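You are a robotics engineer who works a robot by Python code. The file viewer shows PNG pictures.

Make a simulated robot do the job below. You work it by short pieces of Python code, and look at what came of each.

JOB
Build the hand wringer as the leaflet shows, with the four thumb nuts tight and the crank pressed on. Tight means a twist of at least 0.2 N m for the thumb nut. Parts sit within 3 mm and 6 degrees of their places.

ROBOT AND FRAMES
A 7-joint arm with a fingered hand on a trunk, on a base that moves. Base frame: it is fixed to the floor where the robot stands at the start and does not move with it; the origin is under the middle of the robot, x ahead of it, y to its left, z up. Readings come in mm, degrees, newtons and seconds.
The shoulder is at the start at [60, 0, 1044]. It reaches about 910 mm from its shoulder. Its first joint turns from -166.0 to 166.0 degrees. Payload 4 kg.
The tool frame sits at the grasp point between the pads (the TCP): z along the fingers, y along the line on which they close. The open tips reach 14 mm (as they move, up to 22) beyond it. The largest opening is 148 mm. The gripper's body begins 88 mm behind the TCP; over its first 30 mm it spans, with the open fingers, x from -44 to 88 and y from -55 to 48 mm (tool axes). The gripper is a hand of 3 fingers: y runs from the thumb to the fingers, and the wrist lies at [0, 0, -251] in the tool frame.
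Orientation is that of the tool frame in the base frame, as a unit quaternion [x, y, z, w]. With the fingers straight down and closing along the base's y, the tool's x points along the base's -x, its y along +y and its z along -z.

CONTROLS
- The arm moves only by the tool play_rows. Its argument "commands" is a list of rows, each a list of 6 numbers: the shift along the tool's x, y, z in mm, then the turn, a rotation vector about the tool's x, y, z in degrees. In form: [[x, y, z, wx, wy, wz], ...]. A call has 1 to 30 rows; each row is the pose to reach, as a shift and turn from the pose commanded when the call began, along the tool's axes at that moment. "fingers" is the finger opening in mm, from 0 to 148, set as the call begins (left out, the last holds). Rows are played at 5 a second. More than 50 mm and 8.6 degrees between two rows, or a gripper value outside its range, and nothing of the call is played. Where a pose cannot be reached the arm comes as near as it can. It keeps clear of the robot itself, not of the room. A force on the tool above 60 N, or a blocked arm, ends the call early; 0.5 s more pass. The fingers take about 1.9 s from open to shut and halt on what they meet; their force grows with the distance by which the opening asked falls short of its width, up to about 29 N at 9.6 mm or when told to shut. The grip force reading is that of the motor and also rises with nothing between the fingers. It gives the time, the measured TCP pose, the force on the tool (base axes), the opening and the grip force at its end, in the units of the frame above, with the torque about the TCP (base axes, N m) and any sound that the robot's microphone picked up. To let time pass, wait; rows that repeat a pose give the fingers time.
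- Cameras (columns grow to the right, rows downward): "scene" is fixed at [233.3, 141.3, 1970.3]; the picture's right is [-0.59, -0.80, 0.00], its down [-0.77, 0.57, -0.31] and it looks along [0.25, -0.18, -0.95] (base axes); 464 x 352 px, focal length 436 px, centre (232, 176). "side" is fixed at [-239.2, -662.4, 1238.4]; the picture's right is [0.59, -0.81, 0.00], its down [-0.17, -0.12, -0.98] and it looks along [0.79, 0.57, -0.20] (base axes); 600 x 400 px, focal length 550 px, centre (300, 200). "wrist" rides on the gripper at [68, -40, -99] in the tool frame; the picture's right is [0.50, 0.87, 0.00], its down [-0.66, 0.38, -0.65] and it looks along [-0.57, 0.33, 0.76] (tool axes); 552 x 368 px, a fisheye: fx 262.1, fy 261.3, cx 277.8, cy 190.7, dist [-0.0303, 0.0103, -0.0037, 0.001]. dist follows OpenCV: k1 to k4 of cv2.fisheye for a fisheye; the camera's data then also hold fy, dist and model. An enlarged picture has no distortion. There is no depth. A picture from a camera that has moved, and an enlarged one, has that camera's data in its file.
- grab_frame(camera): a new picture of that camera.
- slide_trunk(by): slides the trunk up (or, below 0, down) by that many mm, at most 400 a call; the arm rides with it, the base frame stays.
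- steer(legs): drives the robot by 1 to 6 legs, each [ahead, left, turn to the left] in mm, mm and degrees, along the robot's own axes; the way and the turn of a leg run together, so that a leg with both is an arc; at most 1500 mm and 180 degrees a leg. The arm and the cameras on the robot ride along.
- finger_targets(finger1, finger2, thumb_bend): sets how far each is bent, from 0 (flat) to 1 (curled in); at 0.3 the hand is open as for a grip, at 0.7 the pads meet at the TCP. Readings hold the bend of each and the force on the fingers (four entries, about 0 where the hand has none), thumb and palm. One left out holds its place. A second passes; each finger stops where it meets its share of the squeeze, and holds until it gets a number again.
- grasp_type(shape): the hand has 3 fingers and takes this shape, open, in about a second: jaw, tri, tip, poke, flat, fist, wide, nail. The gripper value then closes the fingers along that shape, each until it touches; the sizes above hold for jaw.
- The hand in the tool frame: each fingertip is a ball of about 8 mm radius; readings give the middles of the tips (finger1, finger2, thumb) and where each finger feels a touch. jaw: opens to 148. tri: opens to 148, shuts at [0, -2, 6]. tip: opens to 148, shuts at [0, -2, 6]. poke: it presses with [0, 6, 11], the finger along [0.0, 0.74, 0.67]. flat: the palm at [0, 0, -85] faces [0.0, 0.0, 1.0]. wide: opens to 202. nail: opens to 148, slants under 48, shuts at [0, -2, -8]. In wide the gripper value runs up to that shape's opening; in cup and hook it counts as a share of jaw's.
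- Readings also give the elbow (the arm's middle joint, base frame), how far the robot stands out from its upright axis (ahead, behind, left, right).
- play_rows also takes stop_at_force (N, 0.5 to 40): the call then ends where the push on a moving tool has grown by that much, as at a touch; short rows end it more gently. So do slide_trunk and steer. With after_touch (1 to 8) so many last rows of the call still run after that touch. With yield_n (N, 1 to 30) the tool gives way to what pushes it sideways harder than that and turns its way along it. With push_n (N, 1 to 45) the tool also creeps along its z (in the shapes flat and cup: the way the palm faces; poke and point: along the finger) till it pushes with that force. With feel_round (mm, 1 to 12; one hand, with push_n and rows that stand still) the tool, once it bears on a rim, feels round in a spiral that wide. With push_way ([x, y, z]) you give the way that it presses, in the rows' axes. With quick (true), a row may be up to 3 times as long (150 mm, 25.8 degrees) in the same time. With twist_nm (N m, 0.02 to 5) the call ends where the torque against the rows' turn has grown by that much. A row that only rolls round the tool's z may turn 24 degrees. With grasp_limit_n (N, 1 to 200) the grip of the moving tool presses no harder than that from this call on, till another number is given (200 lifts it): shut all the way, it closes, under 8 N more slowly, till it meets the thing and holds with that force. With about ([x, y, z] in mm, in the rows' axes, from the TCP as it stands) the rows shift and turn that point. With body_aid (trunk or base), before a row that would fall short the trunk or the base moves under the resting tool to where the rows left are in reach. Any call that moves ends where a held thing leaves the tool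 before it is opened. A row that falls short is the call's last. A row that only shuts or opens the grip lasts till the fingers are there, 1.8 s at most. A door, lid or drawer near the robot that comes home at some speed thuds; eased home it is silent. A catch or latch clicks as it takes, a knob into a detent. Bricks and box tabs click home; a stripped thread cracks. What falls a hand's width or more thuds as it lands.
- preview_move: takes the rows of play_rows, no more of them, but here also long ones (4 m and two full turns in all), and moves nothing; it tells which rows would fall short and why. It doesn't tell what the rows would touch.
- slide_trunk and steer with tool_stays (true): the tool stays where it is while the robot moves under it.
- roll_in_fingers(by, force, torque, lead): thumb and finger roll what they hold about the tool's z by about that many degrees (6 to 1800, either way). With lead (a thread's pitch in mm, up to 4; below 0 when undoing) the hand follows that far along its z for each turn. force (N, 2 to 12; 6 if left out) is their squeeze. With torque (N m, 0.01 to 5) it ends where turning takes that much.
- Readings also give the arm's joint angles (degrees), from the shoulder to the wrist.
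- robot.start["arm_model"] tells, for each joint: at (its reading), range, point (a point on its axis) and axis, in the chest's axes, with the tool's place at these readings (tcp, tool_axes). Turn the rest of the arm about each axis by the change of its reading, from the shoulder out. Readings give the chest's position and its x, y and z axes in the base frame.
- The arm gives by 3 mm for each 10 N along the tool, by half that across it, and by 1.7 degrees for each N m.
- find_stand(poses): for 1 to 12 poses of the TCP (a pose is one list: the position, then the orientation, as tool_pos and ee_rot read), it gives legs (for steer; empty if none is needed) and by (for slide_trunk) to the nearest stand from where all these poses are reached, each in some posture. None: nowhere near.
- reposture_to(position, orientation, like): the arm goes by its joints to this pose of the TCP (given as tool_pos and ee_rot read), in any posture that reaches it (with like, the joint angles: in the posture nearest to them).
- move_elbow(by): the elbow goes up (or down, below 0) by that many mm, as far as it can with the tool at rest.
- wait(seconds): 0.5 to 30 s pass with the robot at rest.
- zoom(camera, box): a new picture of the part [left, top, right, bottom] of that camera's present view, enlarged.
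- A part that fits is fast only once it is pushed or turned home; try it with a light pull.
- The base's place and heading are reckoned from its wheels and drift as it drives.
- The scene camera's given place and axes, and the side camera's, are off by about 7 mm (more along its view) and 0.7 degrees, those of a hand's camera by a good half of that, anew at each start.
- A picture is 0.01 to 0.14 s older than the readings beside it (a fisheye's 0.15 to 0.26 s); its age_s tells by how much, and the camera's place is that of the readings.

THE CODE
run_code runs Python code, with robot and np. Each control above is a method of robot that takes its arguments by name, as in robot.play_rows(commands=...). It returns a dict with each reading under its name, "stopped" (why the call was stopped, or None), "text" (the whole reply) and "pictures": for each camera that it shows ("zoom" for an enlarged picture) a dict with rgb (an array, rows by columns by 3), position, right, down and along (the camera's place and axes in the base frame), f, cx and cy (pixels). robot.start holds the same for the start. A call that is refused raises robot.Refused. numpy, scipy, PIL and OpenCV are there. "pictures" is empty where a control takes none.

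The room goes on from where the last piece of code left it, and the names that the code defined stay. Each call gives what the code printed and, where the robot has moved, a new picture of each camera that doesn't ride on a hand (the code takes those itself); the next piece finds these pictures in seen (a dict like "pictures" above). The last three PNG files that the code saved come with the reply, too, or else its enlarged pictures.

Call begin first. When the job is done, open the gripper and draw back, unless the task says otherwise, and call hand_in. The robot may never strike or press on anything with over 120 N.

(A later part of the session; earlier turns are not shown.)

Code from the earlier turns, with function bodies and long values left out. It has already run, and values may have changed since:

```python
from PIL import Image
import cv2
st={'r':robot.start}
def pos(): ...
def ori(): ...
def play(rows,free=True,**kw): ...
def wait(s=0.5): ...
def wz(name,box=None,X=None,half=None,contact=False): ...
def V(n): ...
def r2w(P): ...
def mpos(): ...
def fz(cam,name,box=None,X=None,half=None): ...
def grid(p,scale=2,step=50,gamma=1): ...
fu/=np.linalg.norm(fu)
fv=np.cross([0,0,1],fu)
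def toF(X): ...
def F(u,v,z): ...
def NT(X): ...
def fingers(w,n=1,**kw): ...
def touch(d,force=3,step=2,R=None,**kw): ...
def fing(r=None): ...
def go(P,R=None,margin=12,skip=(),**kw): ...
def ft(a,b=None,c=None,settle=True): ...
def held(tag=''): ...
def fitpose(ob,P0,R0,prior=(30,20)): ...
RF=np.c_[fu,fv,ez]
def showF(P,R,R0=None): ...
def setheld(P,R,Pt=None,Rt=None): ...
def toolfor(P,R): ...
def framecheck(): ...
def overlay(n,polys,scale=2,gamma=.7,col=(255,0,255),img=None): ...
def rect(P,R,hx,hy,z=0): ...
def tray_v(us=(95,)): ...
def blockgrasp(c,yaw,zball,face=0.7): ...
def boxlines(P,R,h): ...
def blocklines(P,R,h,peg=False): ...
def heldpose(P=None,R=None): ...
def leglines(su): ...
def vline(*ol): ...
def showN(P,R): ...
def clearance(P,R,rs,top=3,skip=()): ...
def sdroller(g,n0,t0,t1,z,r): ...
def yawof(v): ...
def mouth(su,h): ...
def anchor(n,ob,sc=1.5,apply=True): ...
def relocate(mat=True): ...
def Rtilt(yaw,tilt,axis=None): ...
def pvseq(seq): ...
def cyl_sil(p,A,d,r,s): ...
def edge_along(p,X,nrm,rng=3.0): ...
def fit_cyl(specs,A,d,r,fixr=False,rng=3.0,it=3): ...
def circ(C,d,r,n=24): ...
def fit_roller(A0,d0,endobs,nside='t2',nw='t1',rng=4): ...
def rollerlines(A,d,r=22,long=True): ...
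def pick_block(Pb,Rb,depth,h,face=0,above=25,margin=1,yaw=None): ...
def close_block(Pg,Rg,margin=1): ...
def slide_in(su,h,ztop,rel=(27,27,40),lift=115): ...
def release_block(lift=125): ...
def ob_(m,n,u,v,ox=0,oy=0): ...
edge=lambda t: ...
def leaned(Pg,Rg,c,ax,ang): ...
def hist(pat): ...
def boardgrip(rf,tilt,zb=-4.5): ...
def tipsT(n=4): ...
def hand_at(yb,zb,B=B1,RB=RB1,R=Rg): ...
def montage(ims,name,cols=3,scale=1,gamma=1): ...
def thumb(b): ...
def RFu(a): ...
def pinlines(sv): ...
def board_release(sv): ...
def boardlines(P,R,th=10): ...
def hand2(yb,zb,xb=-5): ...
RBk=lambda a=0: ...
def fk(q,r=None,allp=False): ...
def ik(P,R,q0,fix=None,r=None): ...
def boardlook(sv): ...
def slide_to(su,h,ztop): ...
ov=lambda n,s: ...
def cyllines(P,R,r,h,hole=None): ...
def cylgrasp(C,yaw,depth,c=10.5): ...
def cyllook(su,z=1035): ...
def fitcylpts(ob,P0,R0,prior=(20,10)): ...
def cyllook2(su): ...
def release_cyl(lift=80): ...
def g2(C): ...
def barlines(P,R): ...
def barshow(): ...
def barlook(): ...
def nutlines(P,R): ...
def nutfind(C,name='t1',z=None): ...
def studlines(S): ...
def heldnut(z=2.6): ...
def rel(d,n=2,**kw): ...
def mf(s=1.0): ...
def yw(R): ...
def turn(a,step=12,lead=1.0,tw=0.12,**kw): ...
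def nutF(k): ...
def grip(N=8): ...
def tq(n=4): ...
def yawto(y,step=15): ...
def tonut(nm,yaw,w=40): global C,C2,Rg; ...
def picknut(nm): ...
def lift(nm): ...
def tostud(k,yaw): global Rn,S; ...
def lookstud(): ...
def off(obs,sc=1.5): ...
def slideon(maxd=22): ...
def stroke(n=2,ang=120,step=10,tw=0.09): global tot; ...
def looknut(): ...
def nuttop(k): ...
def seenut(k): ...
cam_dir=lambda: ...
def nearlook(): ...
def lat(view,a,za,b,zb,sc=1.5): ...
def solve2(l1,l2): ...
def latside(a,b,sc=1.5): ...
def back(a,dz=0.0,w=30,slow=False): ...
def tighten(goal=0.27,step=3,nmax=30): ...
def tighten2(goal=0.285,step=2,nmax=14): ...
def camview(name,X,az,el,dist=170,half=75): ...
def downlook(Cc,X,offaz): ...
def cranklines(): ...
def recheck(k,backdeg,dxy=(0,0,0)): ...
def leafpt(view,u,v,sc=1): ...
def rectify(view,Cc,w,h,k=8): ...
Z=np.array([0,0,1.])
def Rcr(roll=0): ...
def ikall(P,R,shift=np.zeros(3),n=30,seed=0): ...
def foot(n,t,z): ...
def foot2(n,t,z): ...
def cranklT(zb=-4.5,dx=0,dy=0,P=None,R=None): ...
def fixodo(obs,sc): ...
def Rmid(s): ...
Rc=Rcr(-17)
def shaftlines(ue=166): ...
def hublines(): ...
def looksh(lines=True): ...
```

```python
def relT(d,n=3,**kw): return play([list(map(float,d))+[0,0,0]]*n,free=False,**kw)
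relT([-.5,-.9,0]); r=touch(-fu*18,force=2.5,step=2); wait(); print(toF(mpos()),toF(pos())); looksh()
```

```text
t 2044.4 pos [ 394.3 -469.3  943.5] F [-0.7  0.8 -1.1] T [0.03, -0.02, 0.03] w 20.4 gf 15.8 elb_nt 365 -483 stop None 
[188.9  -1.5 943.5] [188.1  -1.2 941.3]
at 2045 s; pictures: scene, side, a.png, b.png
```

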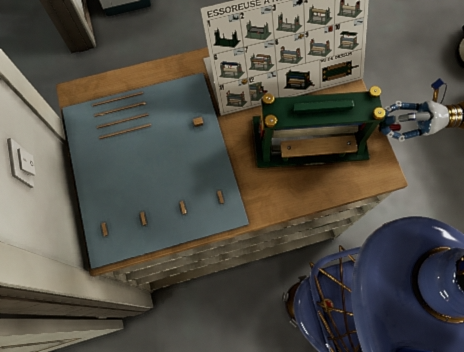

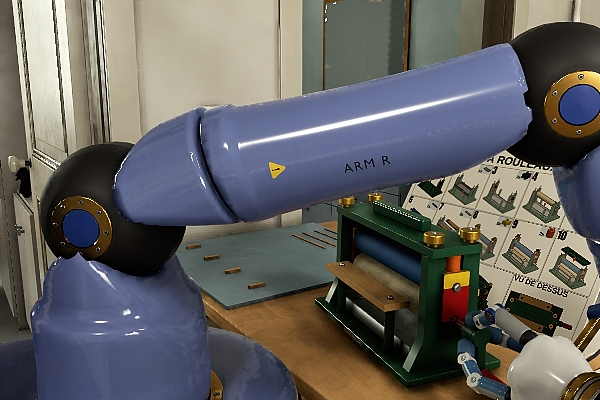

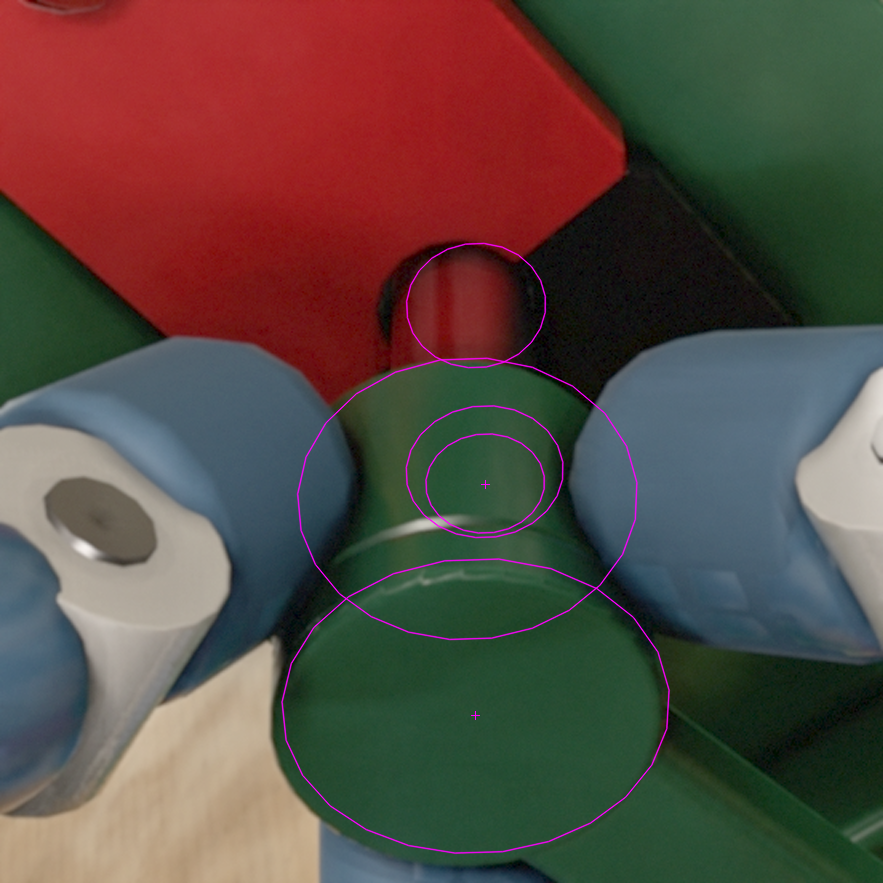

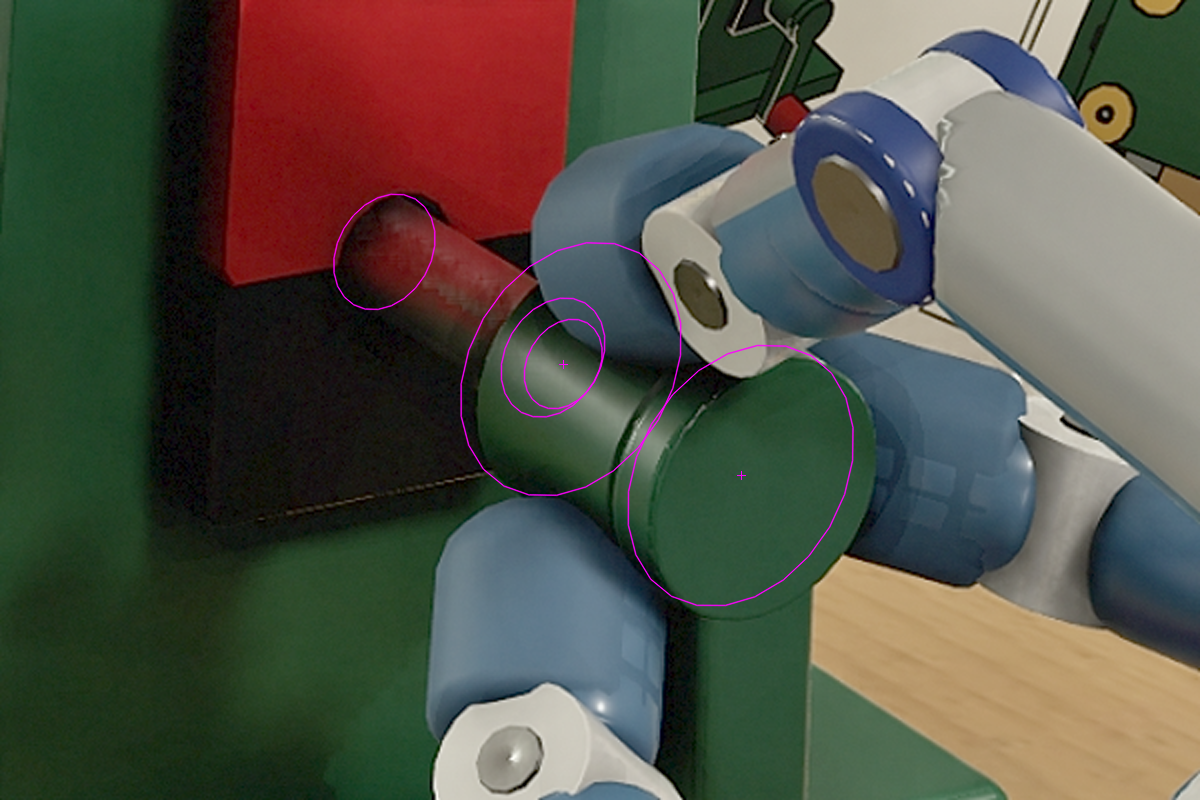

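```python
rel([0,0,-1.1],3); print(mf()); r=touch(-fu*10,force=3,step=.6); Fm=mf(); print(toF(mpos()),'F uvz',RF.T@Fm); fing(); looksh(False)
```

```text
[-0.1  0.1 -0.6]
 t 2050.9 pos [ 400.  -460.2  940.1] F [-0.8  0.3 -0.9] T [0.02, 0.01, 0.02] w 20.4 gf 16.7 elb_nt 365 -480 stop None 
[178.3  -1.6 940.1] F uvz [-0.  -0.1 -0.8]
   w 20.4 gf 16.2 ff [15.1, 15.6, 0.1, 0.1, 14.7, 0.0] tips [[15.8, 9.7, 4.7], [-15.0, 8.5, 4.9], [-0.3, -17.1, 6.7]] touch [[10.9, 7.0, 5.3], [-11.9, 6.8, 5.1], [-0.4, -11.8, 5.5]] F [-0.03, 0.07, -0.77]
at 2052 s; pictures: scene, side, a.png, b.png
```

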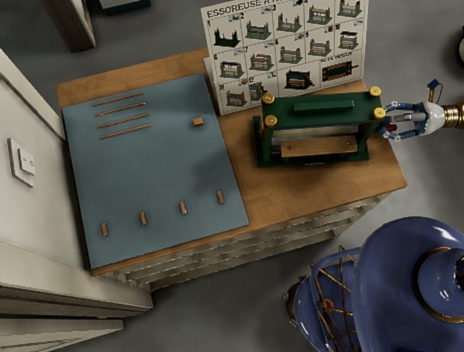

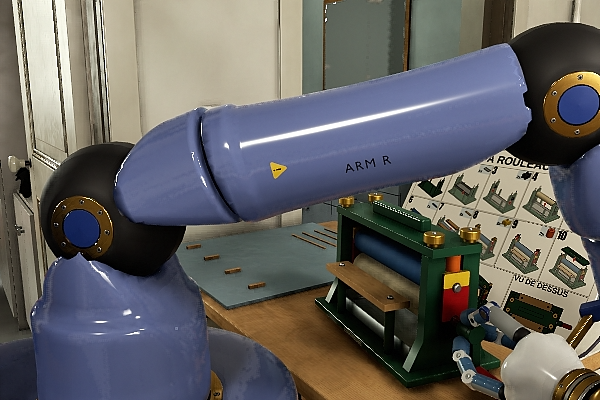

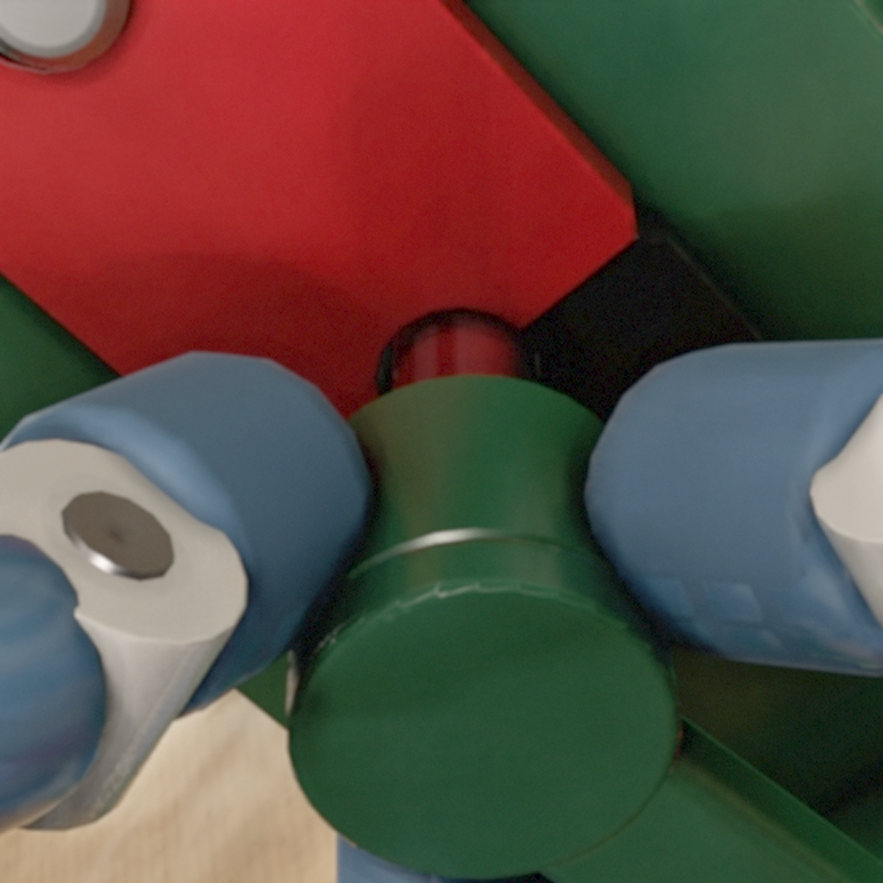

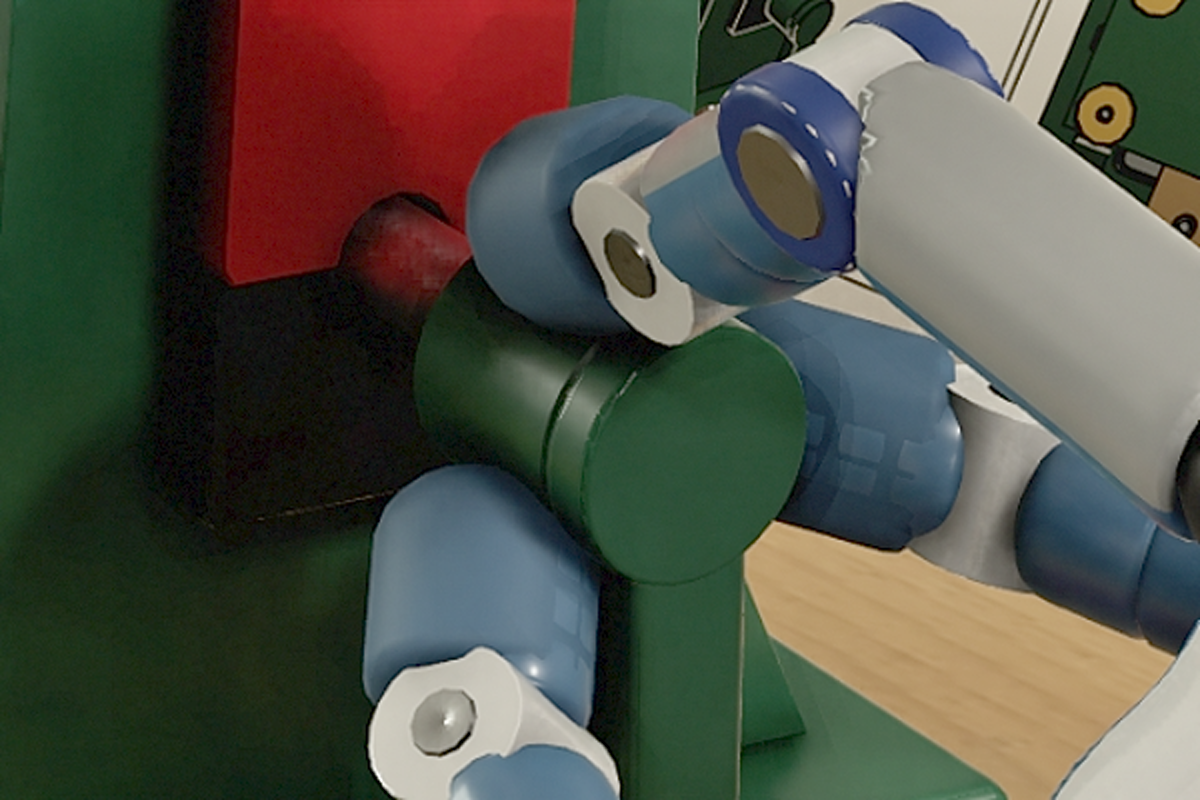

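```python
def rollcheck(tag):
    fz('scene','rc_s'+tag,box=[240,115,317,173]); fz('scene','rc_r'+tag,box=[325,110,402,168]); fz('side','rc_d'+tag,X=F(-108,-15,950),half=33)
    return [grid(V('rc_s'+tag),1.3,gamma=.5),grid(V('rc_r'+tag),1.3,gamma=.5),grid(V('rc_d'+tag),1.1,gamma=.5)]
montage(rollcheck('0'),'c.png',cols=3)
r=touch(-fu*14,force=6,step=.6); Fm=mf(); print(toF(mpos()),'F uvz',RF.T@Fm); fing(); print(r['text'][:300]); looksh(False)
```

```text
t 2057.2 pos [ 407.7 -449.   940.5] F [-0.8 -2.3  0.2] T [-0.01, -0.01, -0.02] w 20.6 gf 16.1 elb_nt 368 -478 stop None 
[164.6  -1.  940.5] F uvz [1.4 0.3 1.1]
   w 20.5 gf 16.2 ff [14.6, 14.8, 0.0, 0.0, 15.6, 0.0] tips [[15.8, 9.7, 4.7], [-15.0, 8.5, 4.9], [-0.3, -17.1, 6.7]] touch [[11.0, 6.4, 4.9], [-12.0, 5.7, 4.7], [-0.4, -11.3, 5.7]] F [-0.53, -1.33, 1.08]
clock: 2057.2
tool_pos: [408.7, -452.9, 940.5]
ee_rot: [0.7, -0.087, 0.292, -0.645]
contact_force: [-0.8, -2.3, 0.2]
wrist_torque: [-0.01, -0.01, -0.02]
grip_width: 20.6
grasp_force: 16.1
shape: tip
bend: [0.65, 0.65, 0.65]
finger forces: [14.7, 14.9, 0.1, 0.0, 16.0, 0.1]
fingertips: [[15.8, 9.7, 4.
at 2058 s; pictures: scene, side, c.png, a.png, b.png
```

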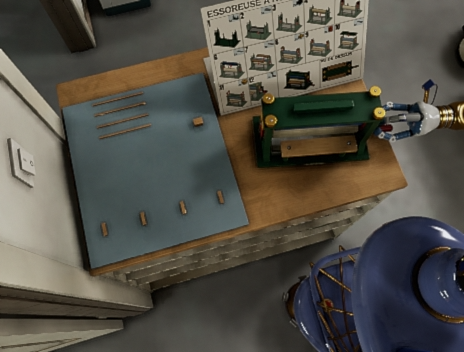

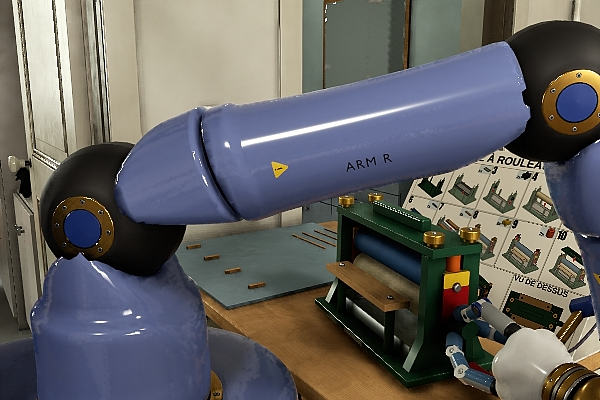

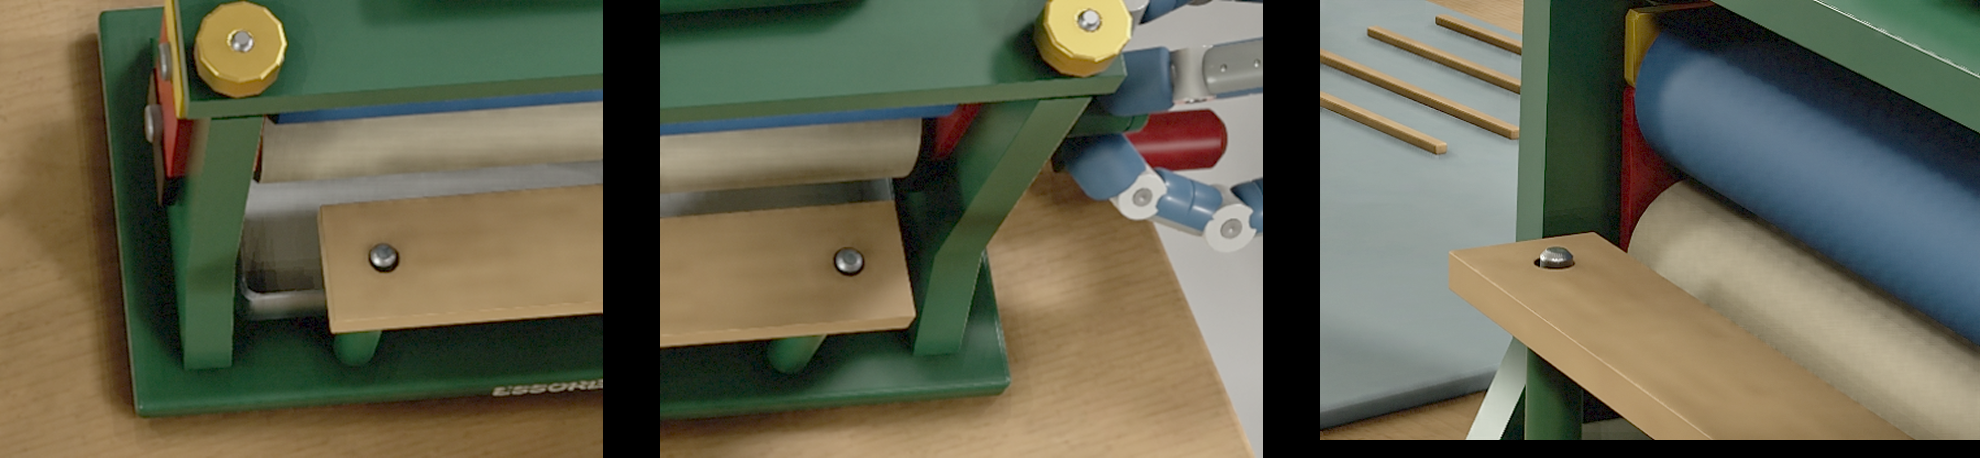

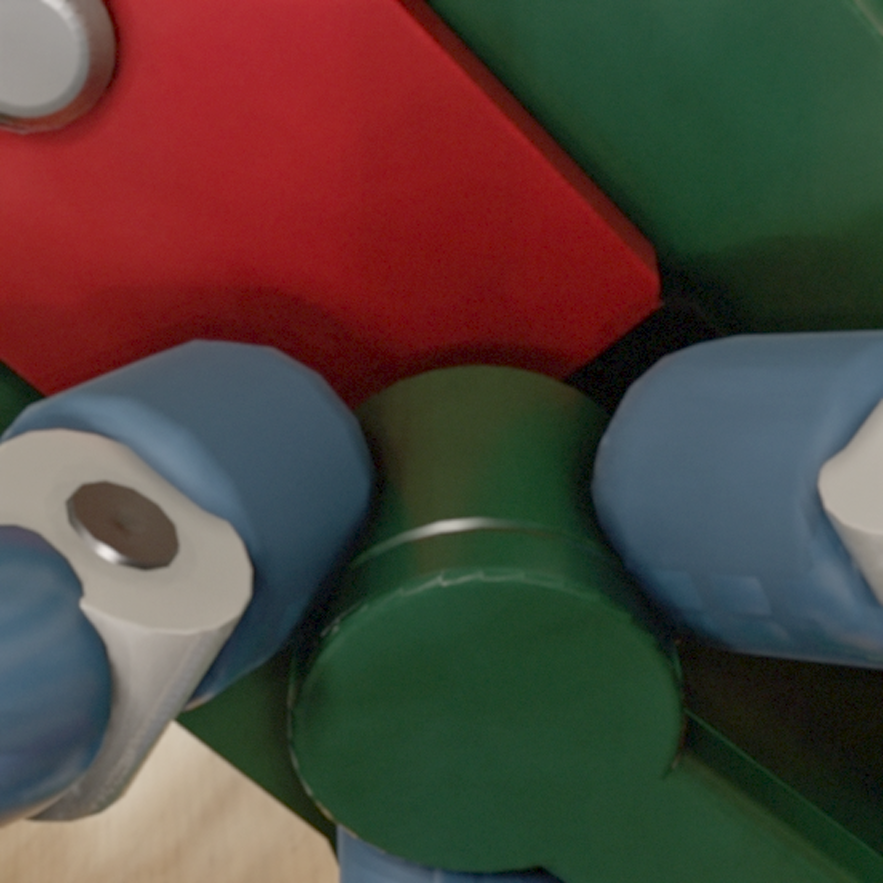

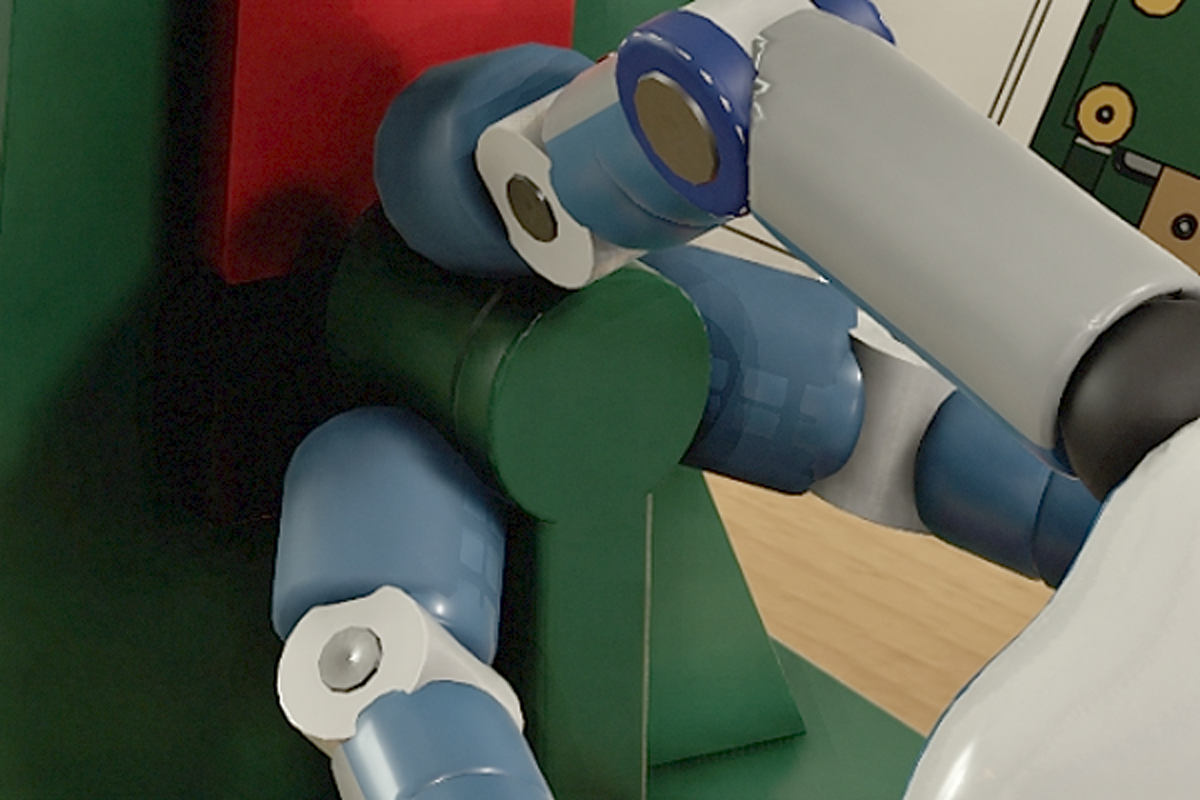

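```python
def rollshift(t0,t1):
    out=[]
    for nm,(x0,y0,x1,y1),sc in (('rc_r',(185,98,212,125),464/77),('rc_s',(195,98,215,130),464/77)):
        a=V(nm+t0)['rgb'][y0:y1,:,1].astype(float).mean(0); b=V(nm+t1)['rgb'][y0:y1,:,1].astype(float).mean(0)
        def edge(p):
            g=np.abs(np.gradient(cv2.GaussianBlur(p[None].astype(np.float32),(0,0),1)[0]))[x0:x1]; g=np.clip(g-.4*g.max(),0,None); return x0+(g*np.arange(len(g))).sum()/g.sum()
        out.append(round((edge(b)-edge(a))/2.33,2))
    return out
ims=rollcheck('1'); print('roller shift (right end, left end) mm',rollshift('0','1'))
def snd(r): return [l for l in r['text'].split('\n') if any(w in l.lower() for w in('sound','heard','click','snap','thud','crack'))]
for k in range(8):
    r=relT([0,0,1.0],3); r2=wait(.6); Fm=RF.T@np.array(r2['mean force']); print(k,toF(mpos()).round(1),'F',Fm.round(1),'ff',np.array(r2['finger forces'])[[0,1,4]],snd(r),snd(r2))
    if Fm[0]>9 or r['stopped']: break
ims+=rollcheck('2'); print('roller shift',rollshift('0','2')); montage(ims,'c.png',cols=3); looksh(False)
```

```text
roller shift (right end, left end) mm [np.float64(-0.05), np.float64(-0.1)]
0 [164.4  -0.8 940.5] F [ 4.  -0.4  1.4] ff [15.3 15.5 16. ] ['heard: snap'] []
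1 [164.4  -0.8 940.5] F [4.6 0.1 1.4] ff [15.  15.1 16.4] [] []
2 [164.1  -0.8 940.5] F [ 5.9 -0.6  1.7] ff [14.9 15.3 16.4] [] []
3 [163.3  -0.1 940.8] F [ 6.9 -0.5  1.4] ff [15.4 16.  17.3] [] []
4 [163.   -0.1 940.8] F [ 8.1 -0.9  1.7] ff [15.5 16.2 17.7] [] []
5 [163.1  -1.4 939.4] F [9.7 1.  2.3] ff [16.6 15.4 17.4] [] []
roller shift [np.float64(-1.4), np.float64(-1.21)]
at 2068 s; pictures: scene, side, c.png, a.png, b.png
```

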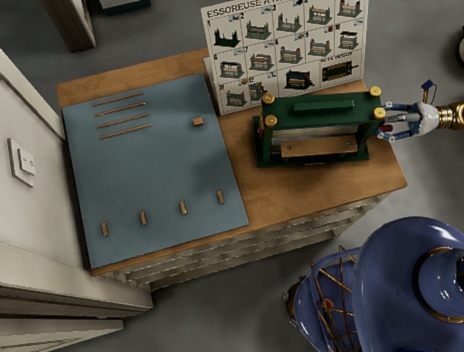

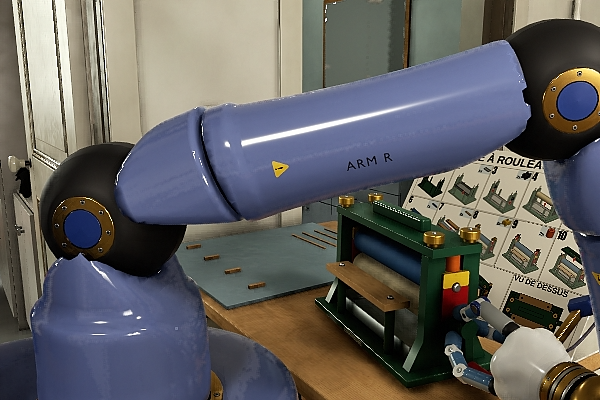

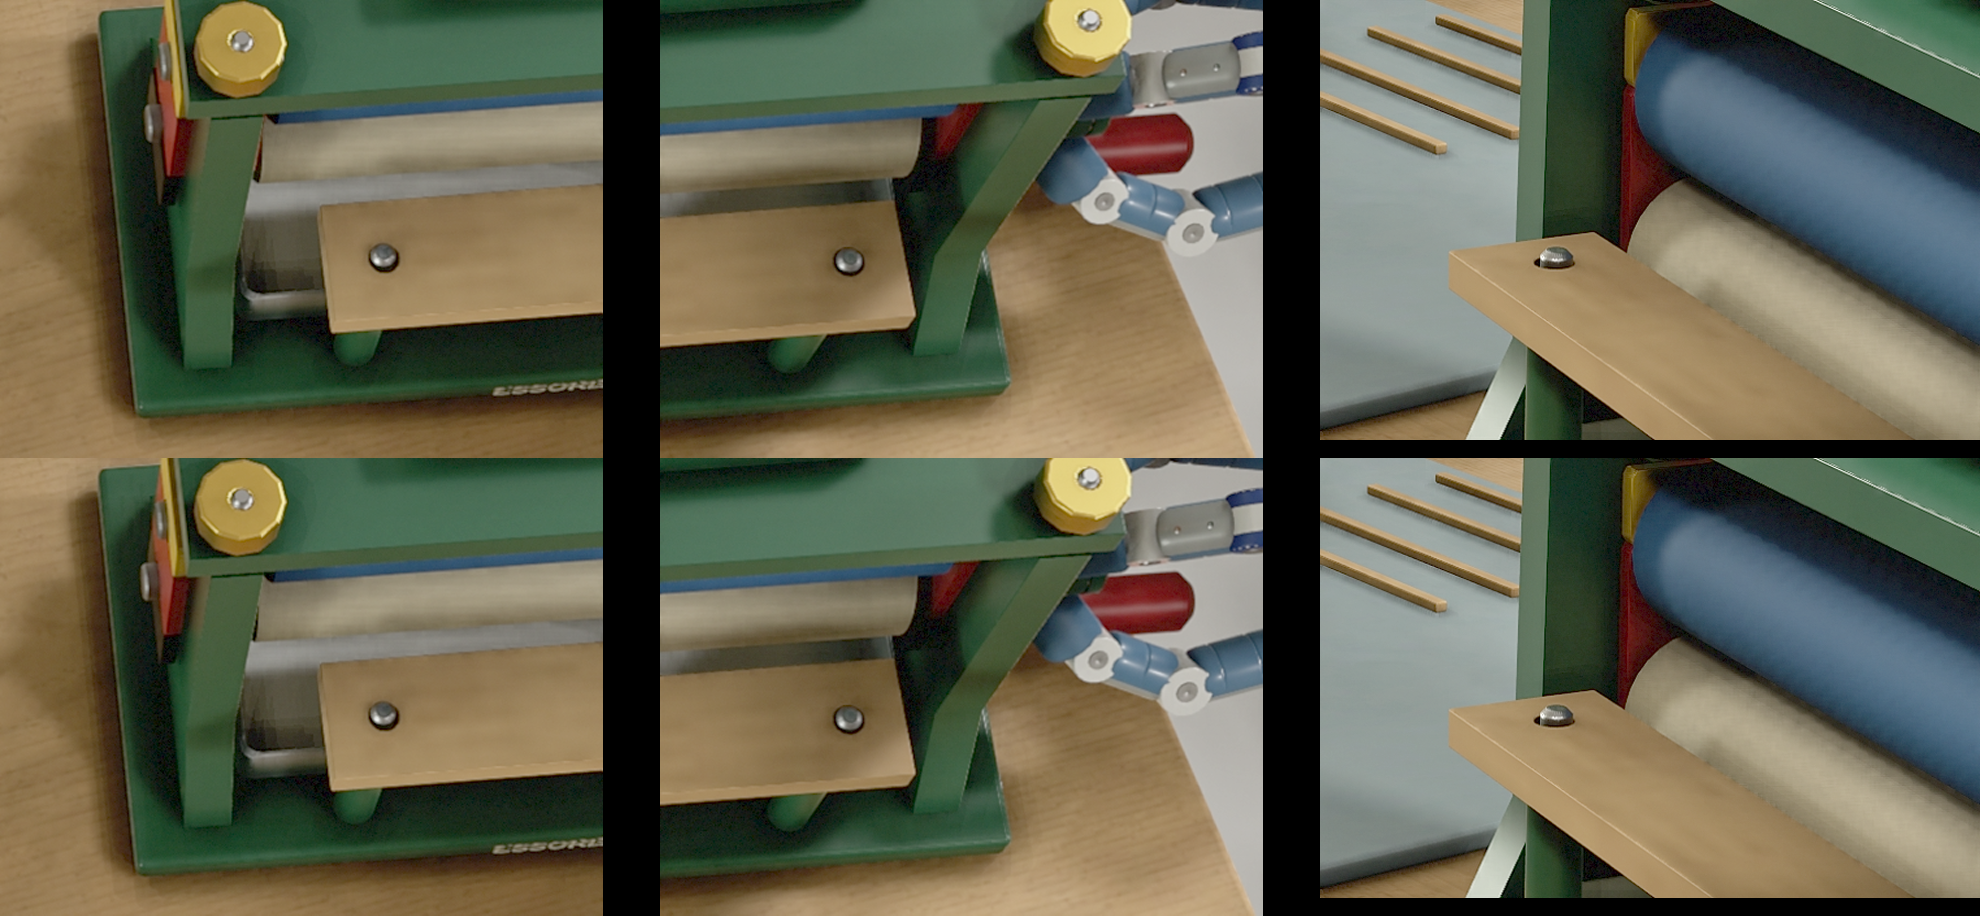

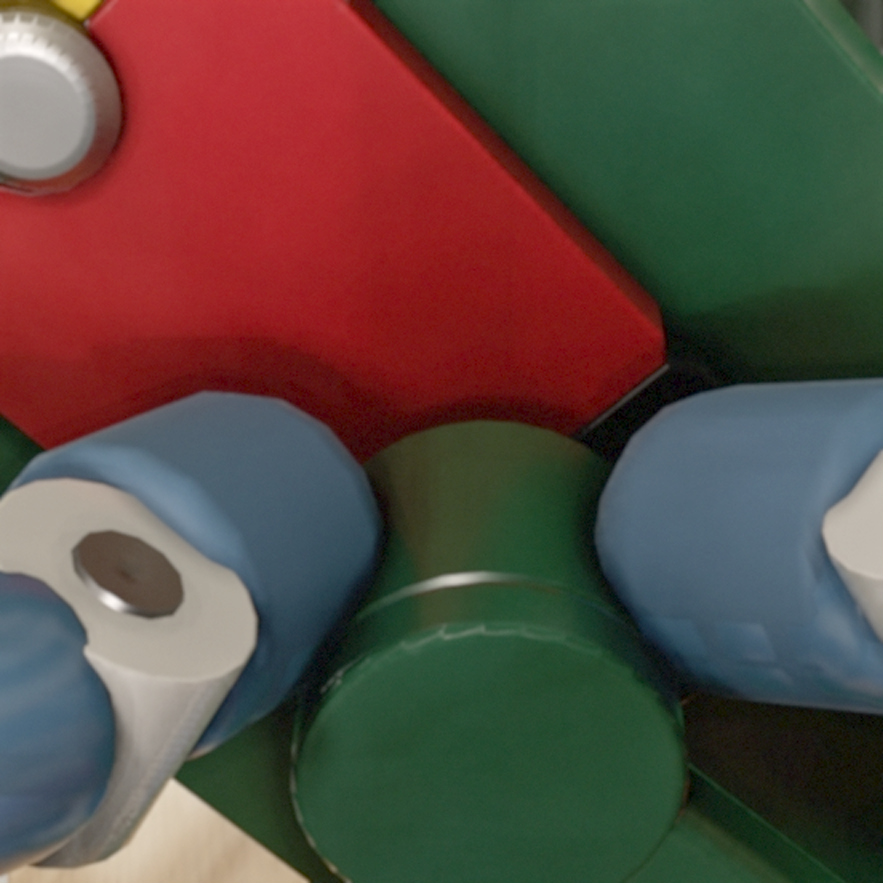

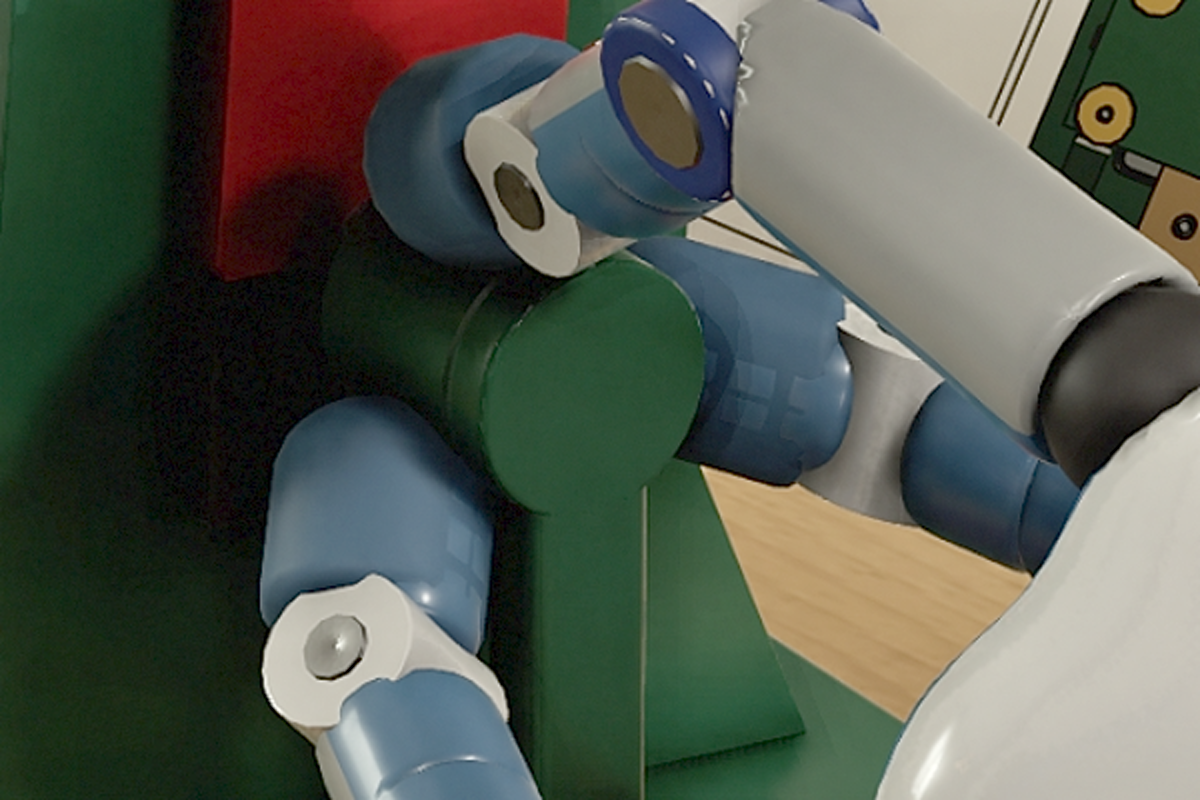

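```python
for k in range(12):
    r=relT([0,0,-1.0],3); r2=wait(.6); Fm=RF.T@np.array(r2['mean force']); rollcheck('3'); sh=rollshift('0','3')
    print(k,toF(mpos()).round(1),'F',Fm.round(1),'shift',np.array(sh),snd(r),snd(r2))
    if Fm[0]<-7 or r['stopped'] or np.mean(sh)>0.6: break
montage(rollcheck('3'),'c.png',cols=3); looksh(False)
```

```text
0 [163.2  -1.4 939.4] F [ 8.7 -0.7  2. ] shift [-1.4 -1.2] [] []
1 [163.4  -1.3 939.5] F [ 6.9 -0.6  2. ] shift [-1.4 -1.2] [] []
2 [163.6  -1.2 939.4] F [ 4.8 -0.4  1.9] shift [-1.4 -1.2] [] []
3 [164.2  -1.3 940. ] F [3.4 0.1 1.7] shift [-1.4 -1.2] [] []
4 [164.5  -1.4 940. ] F [ 0.8 -0.1  1.4] shift [-1.4 -1.2] [] []
5 [164.5  -1.4 940. ] F [ 0.6 -0.3  1.2] shift [-1.4 -1.2] [] []
6 [164.8  -1.4 940.2] F [-1.6  0.3  2.2] shift [-1.4 -1.2] [] []
7 [164.8  -1.4 940.2] F [-2.   0.2  1.6] shift [-1.4 -1.2] [] []
8 [164.6  -1.  940.3] F [-5.8  0.2  3.3] shift [-1.3 -1.2] [] []
9 [166.8  -1.5 940.3] F [-5.4  0.4  1.1] shift [-0.1 -0.1] [] []
10 [167.   -0.7 940.2] F [-4.8  0.3  0.8] shift [0.9 0.9] [] []
at 2084 s; pictures: scene, side, c.png, a.png, b.png
```

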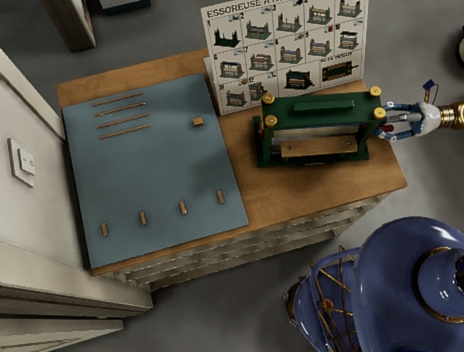

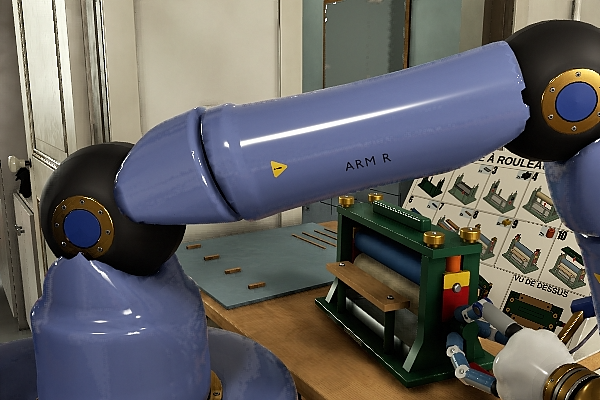

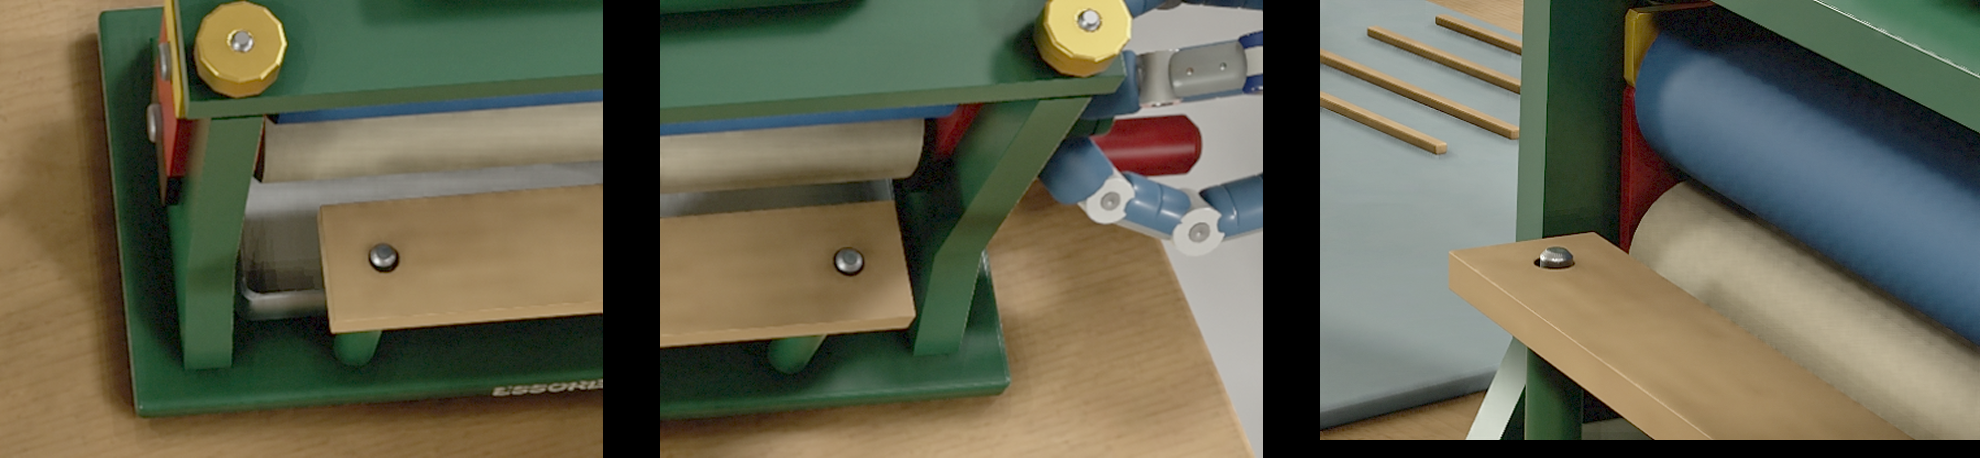

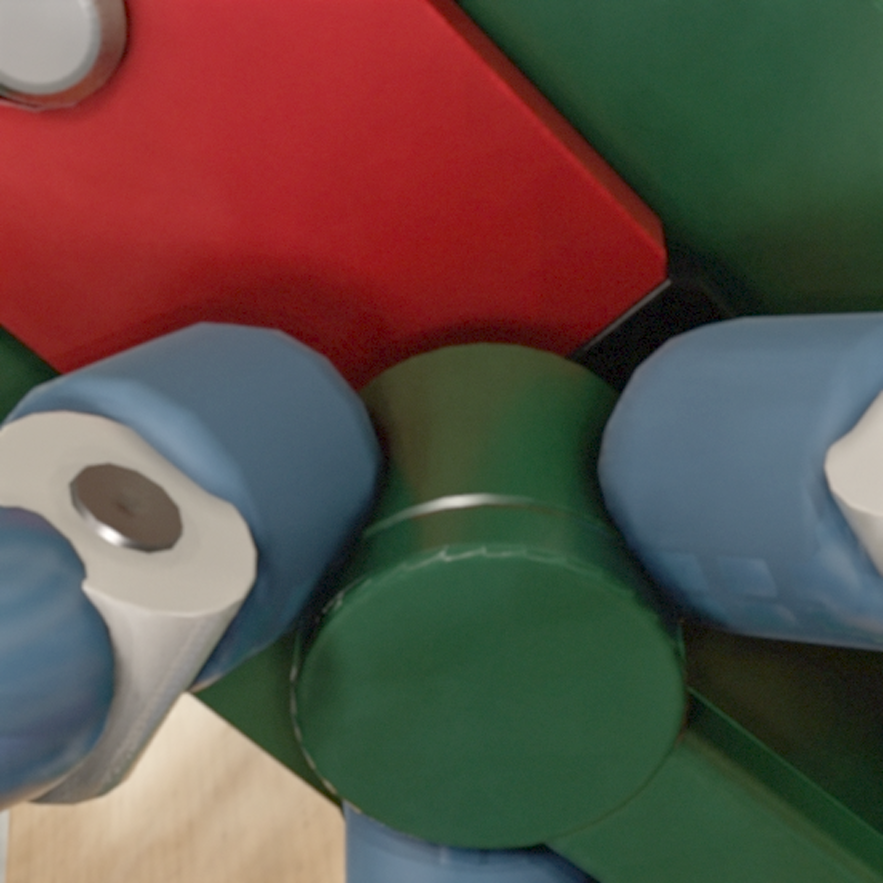

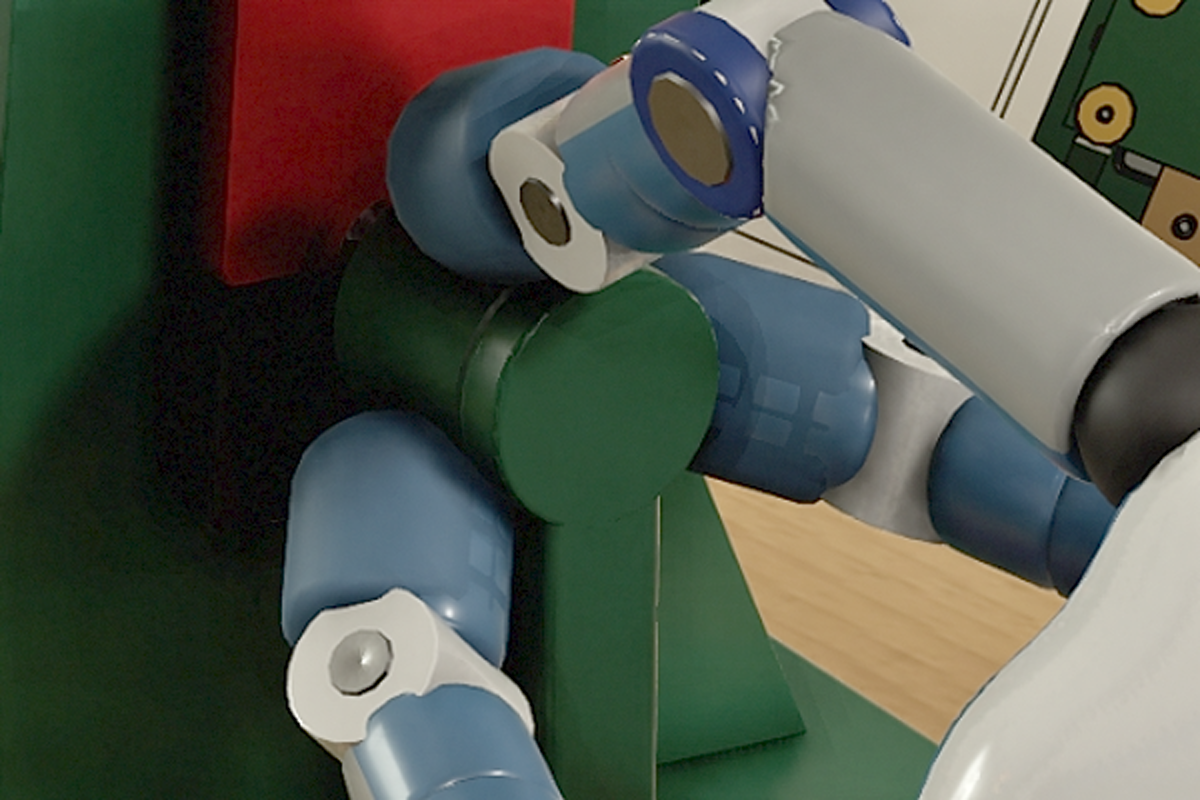

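```python
relT([0,0,2.0],3); print(RF.T@mf(.6))
fingers(40,n=6); fing(); assert max(st['r']['finger forces'])<1
r=touch(fu*30,force=3,step=3); assert not r['stopped']
r=touch(fu*50,force=3,step=5); assert not r['stopped']
wait(1); rollcheck('4'); print(rollshift('0','4'))
def crankF(ang=0,du=0):
    e=-Z*np.cos(np.radians(ang))+fv*np.sin(np.radians(ang)); s_=np.cross(fu,e); c=F(173.3+du,0,940)
    return [circ(c,fu,12.7),circ(c-fu*24,fu,12.7),circ(c+e*53.5,fu,10.5),circ(c+e*53.5+fu*46,fu,10.5),[c+e*10+s_*7,c+e*53+s_*7,c+e*53-s_*7,c+e*10-s_*7],[c]]
wz('t1',X=F(175,0,925),half=70); fz('side','d1',X=F(180,0,915),half=50)
Image.fromarray(overlay('t1',crankF(),scale=1.6,gamma=.6)).save('a.png'); Image.fromarray(overlay('d1',crankF(),scale=2,gamma=.6)).save('b.png')
```

```text
[-2.7  0.5  1.3]
   w 40.4 gf 0.1 ff [0.0, 0.0, 0.0, 0.0, 0.0, 0.1] tips [[24.9, 13.1, 5.9], [-25.1, 14.1, 5.6], [0.1, -27.8, 6.2]] touch None F [0.2, 0.33, 0.39]
 t 2090.4 pos [ 390.7 -476.3  940.7] F [ 0.  -0.6  0.1] T [0.02, 0.01, 0.0] w 40.4 gf 0.1 elb_nt 362 -486 stop None 
 t 2092.8 pos [ 364.3 -520.   940.4] F [-0.2 -0.5  0.3] T [-0.02, 0.0, 0.03] w 40.4 gf 0.1 elb_nt 352 -504 stop None 
[np.float64(0.9), np.float64(0.92)]
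at 2094 s; pictures: scene, side, a.png, b.png
```

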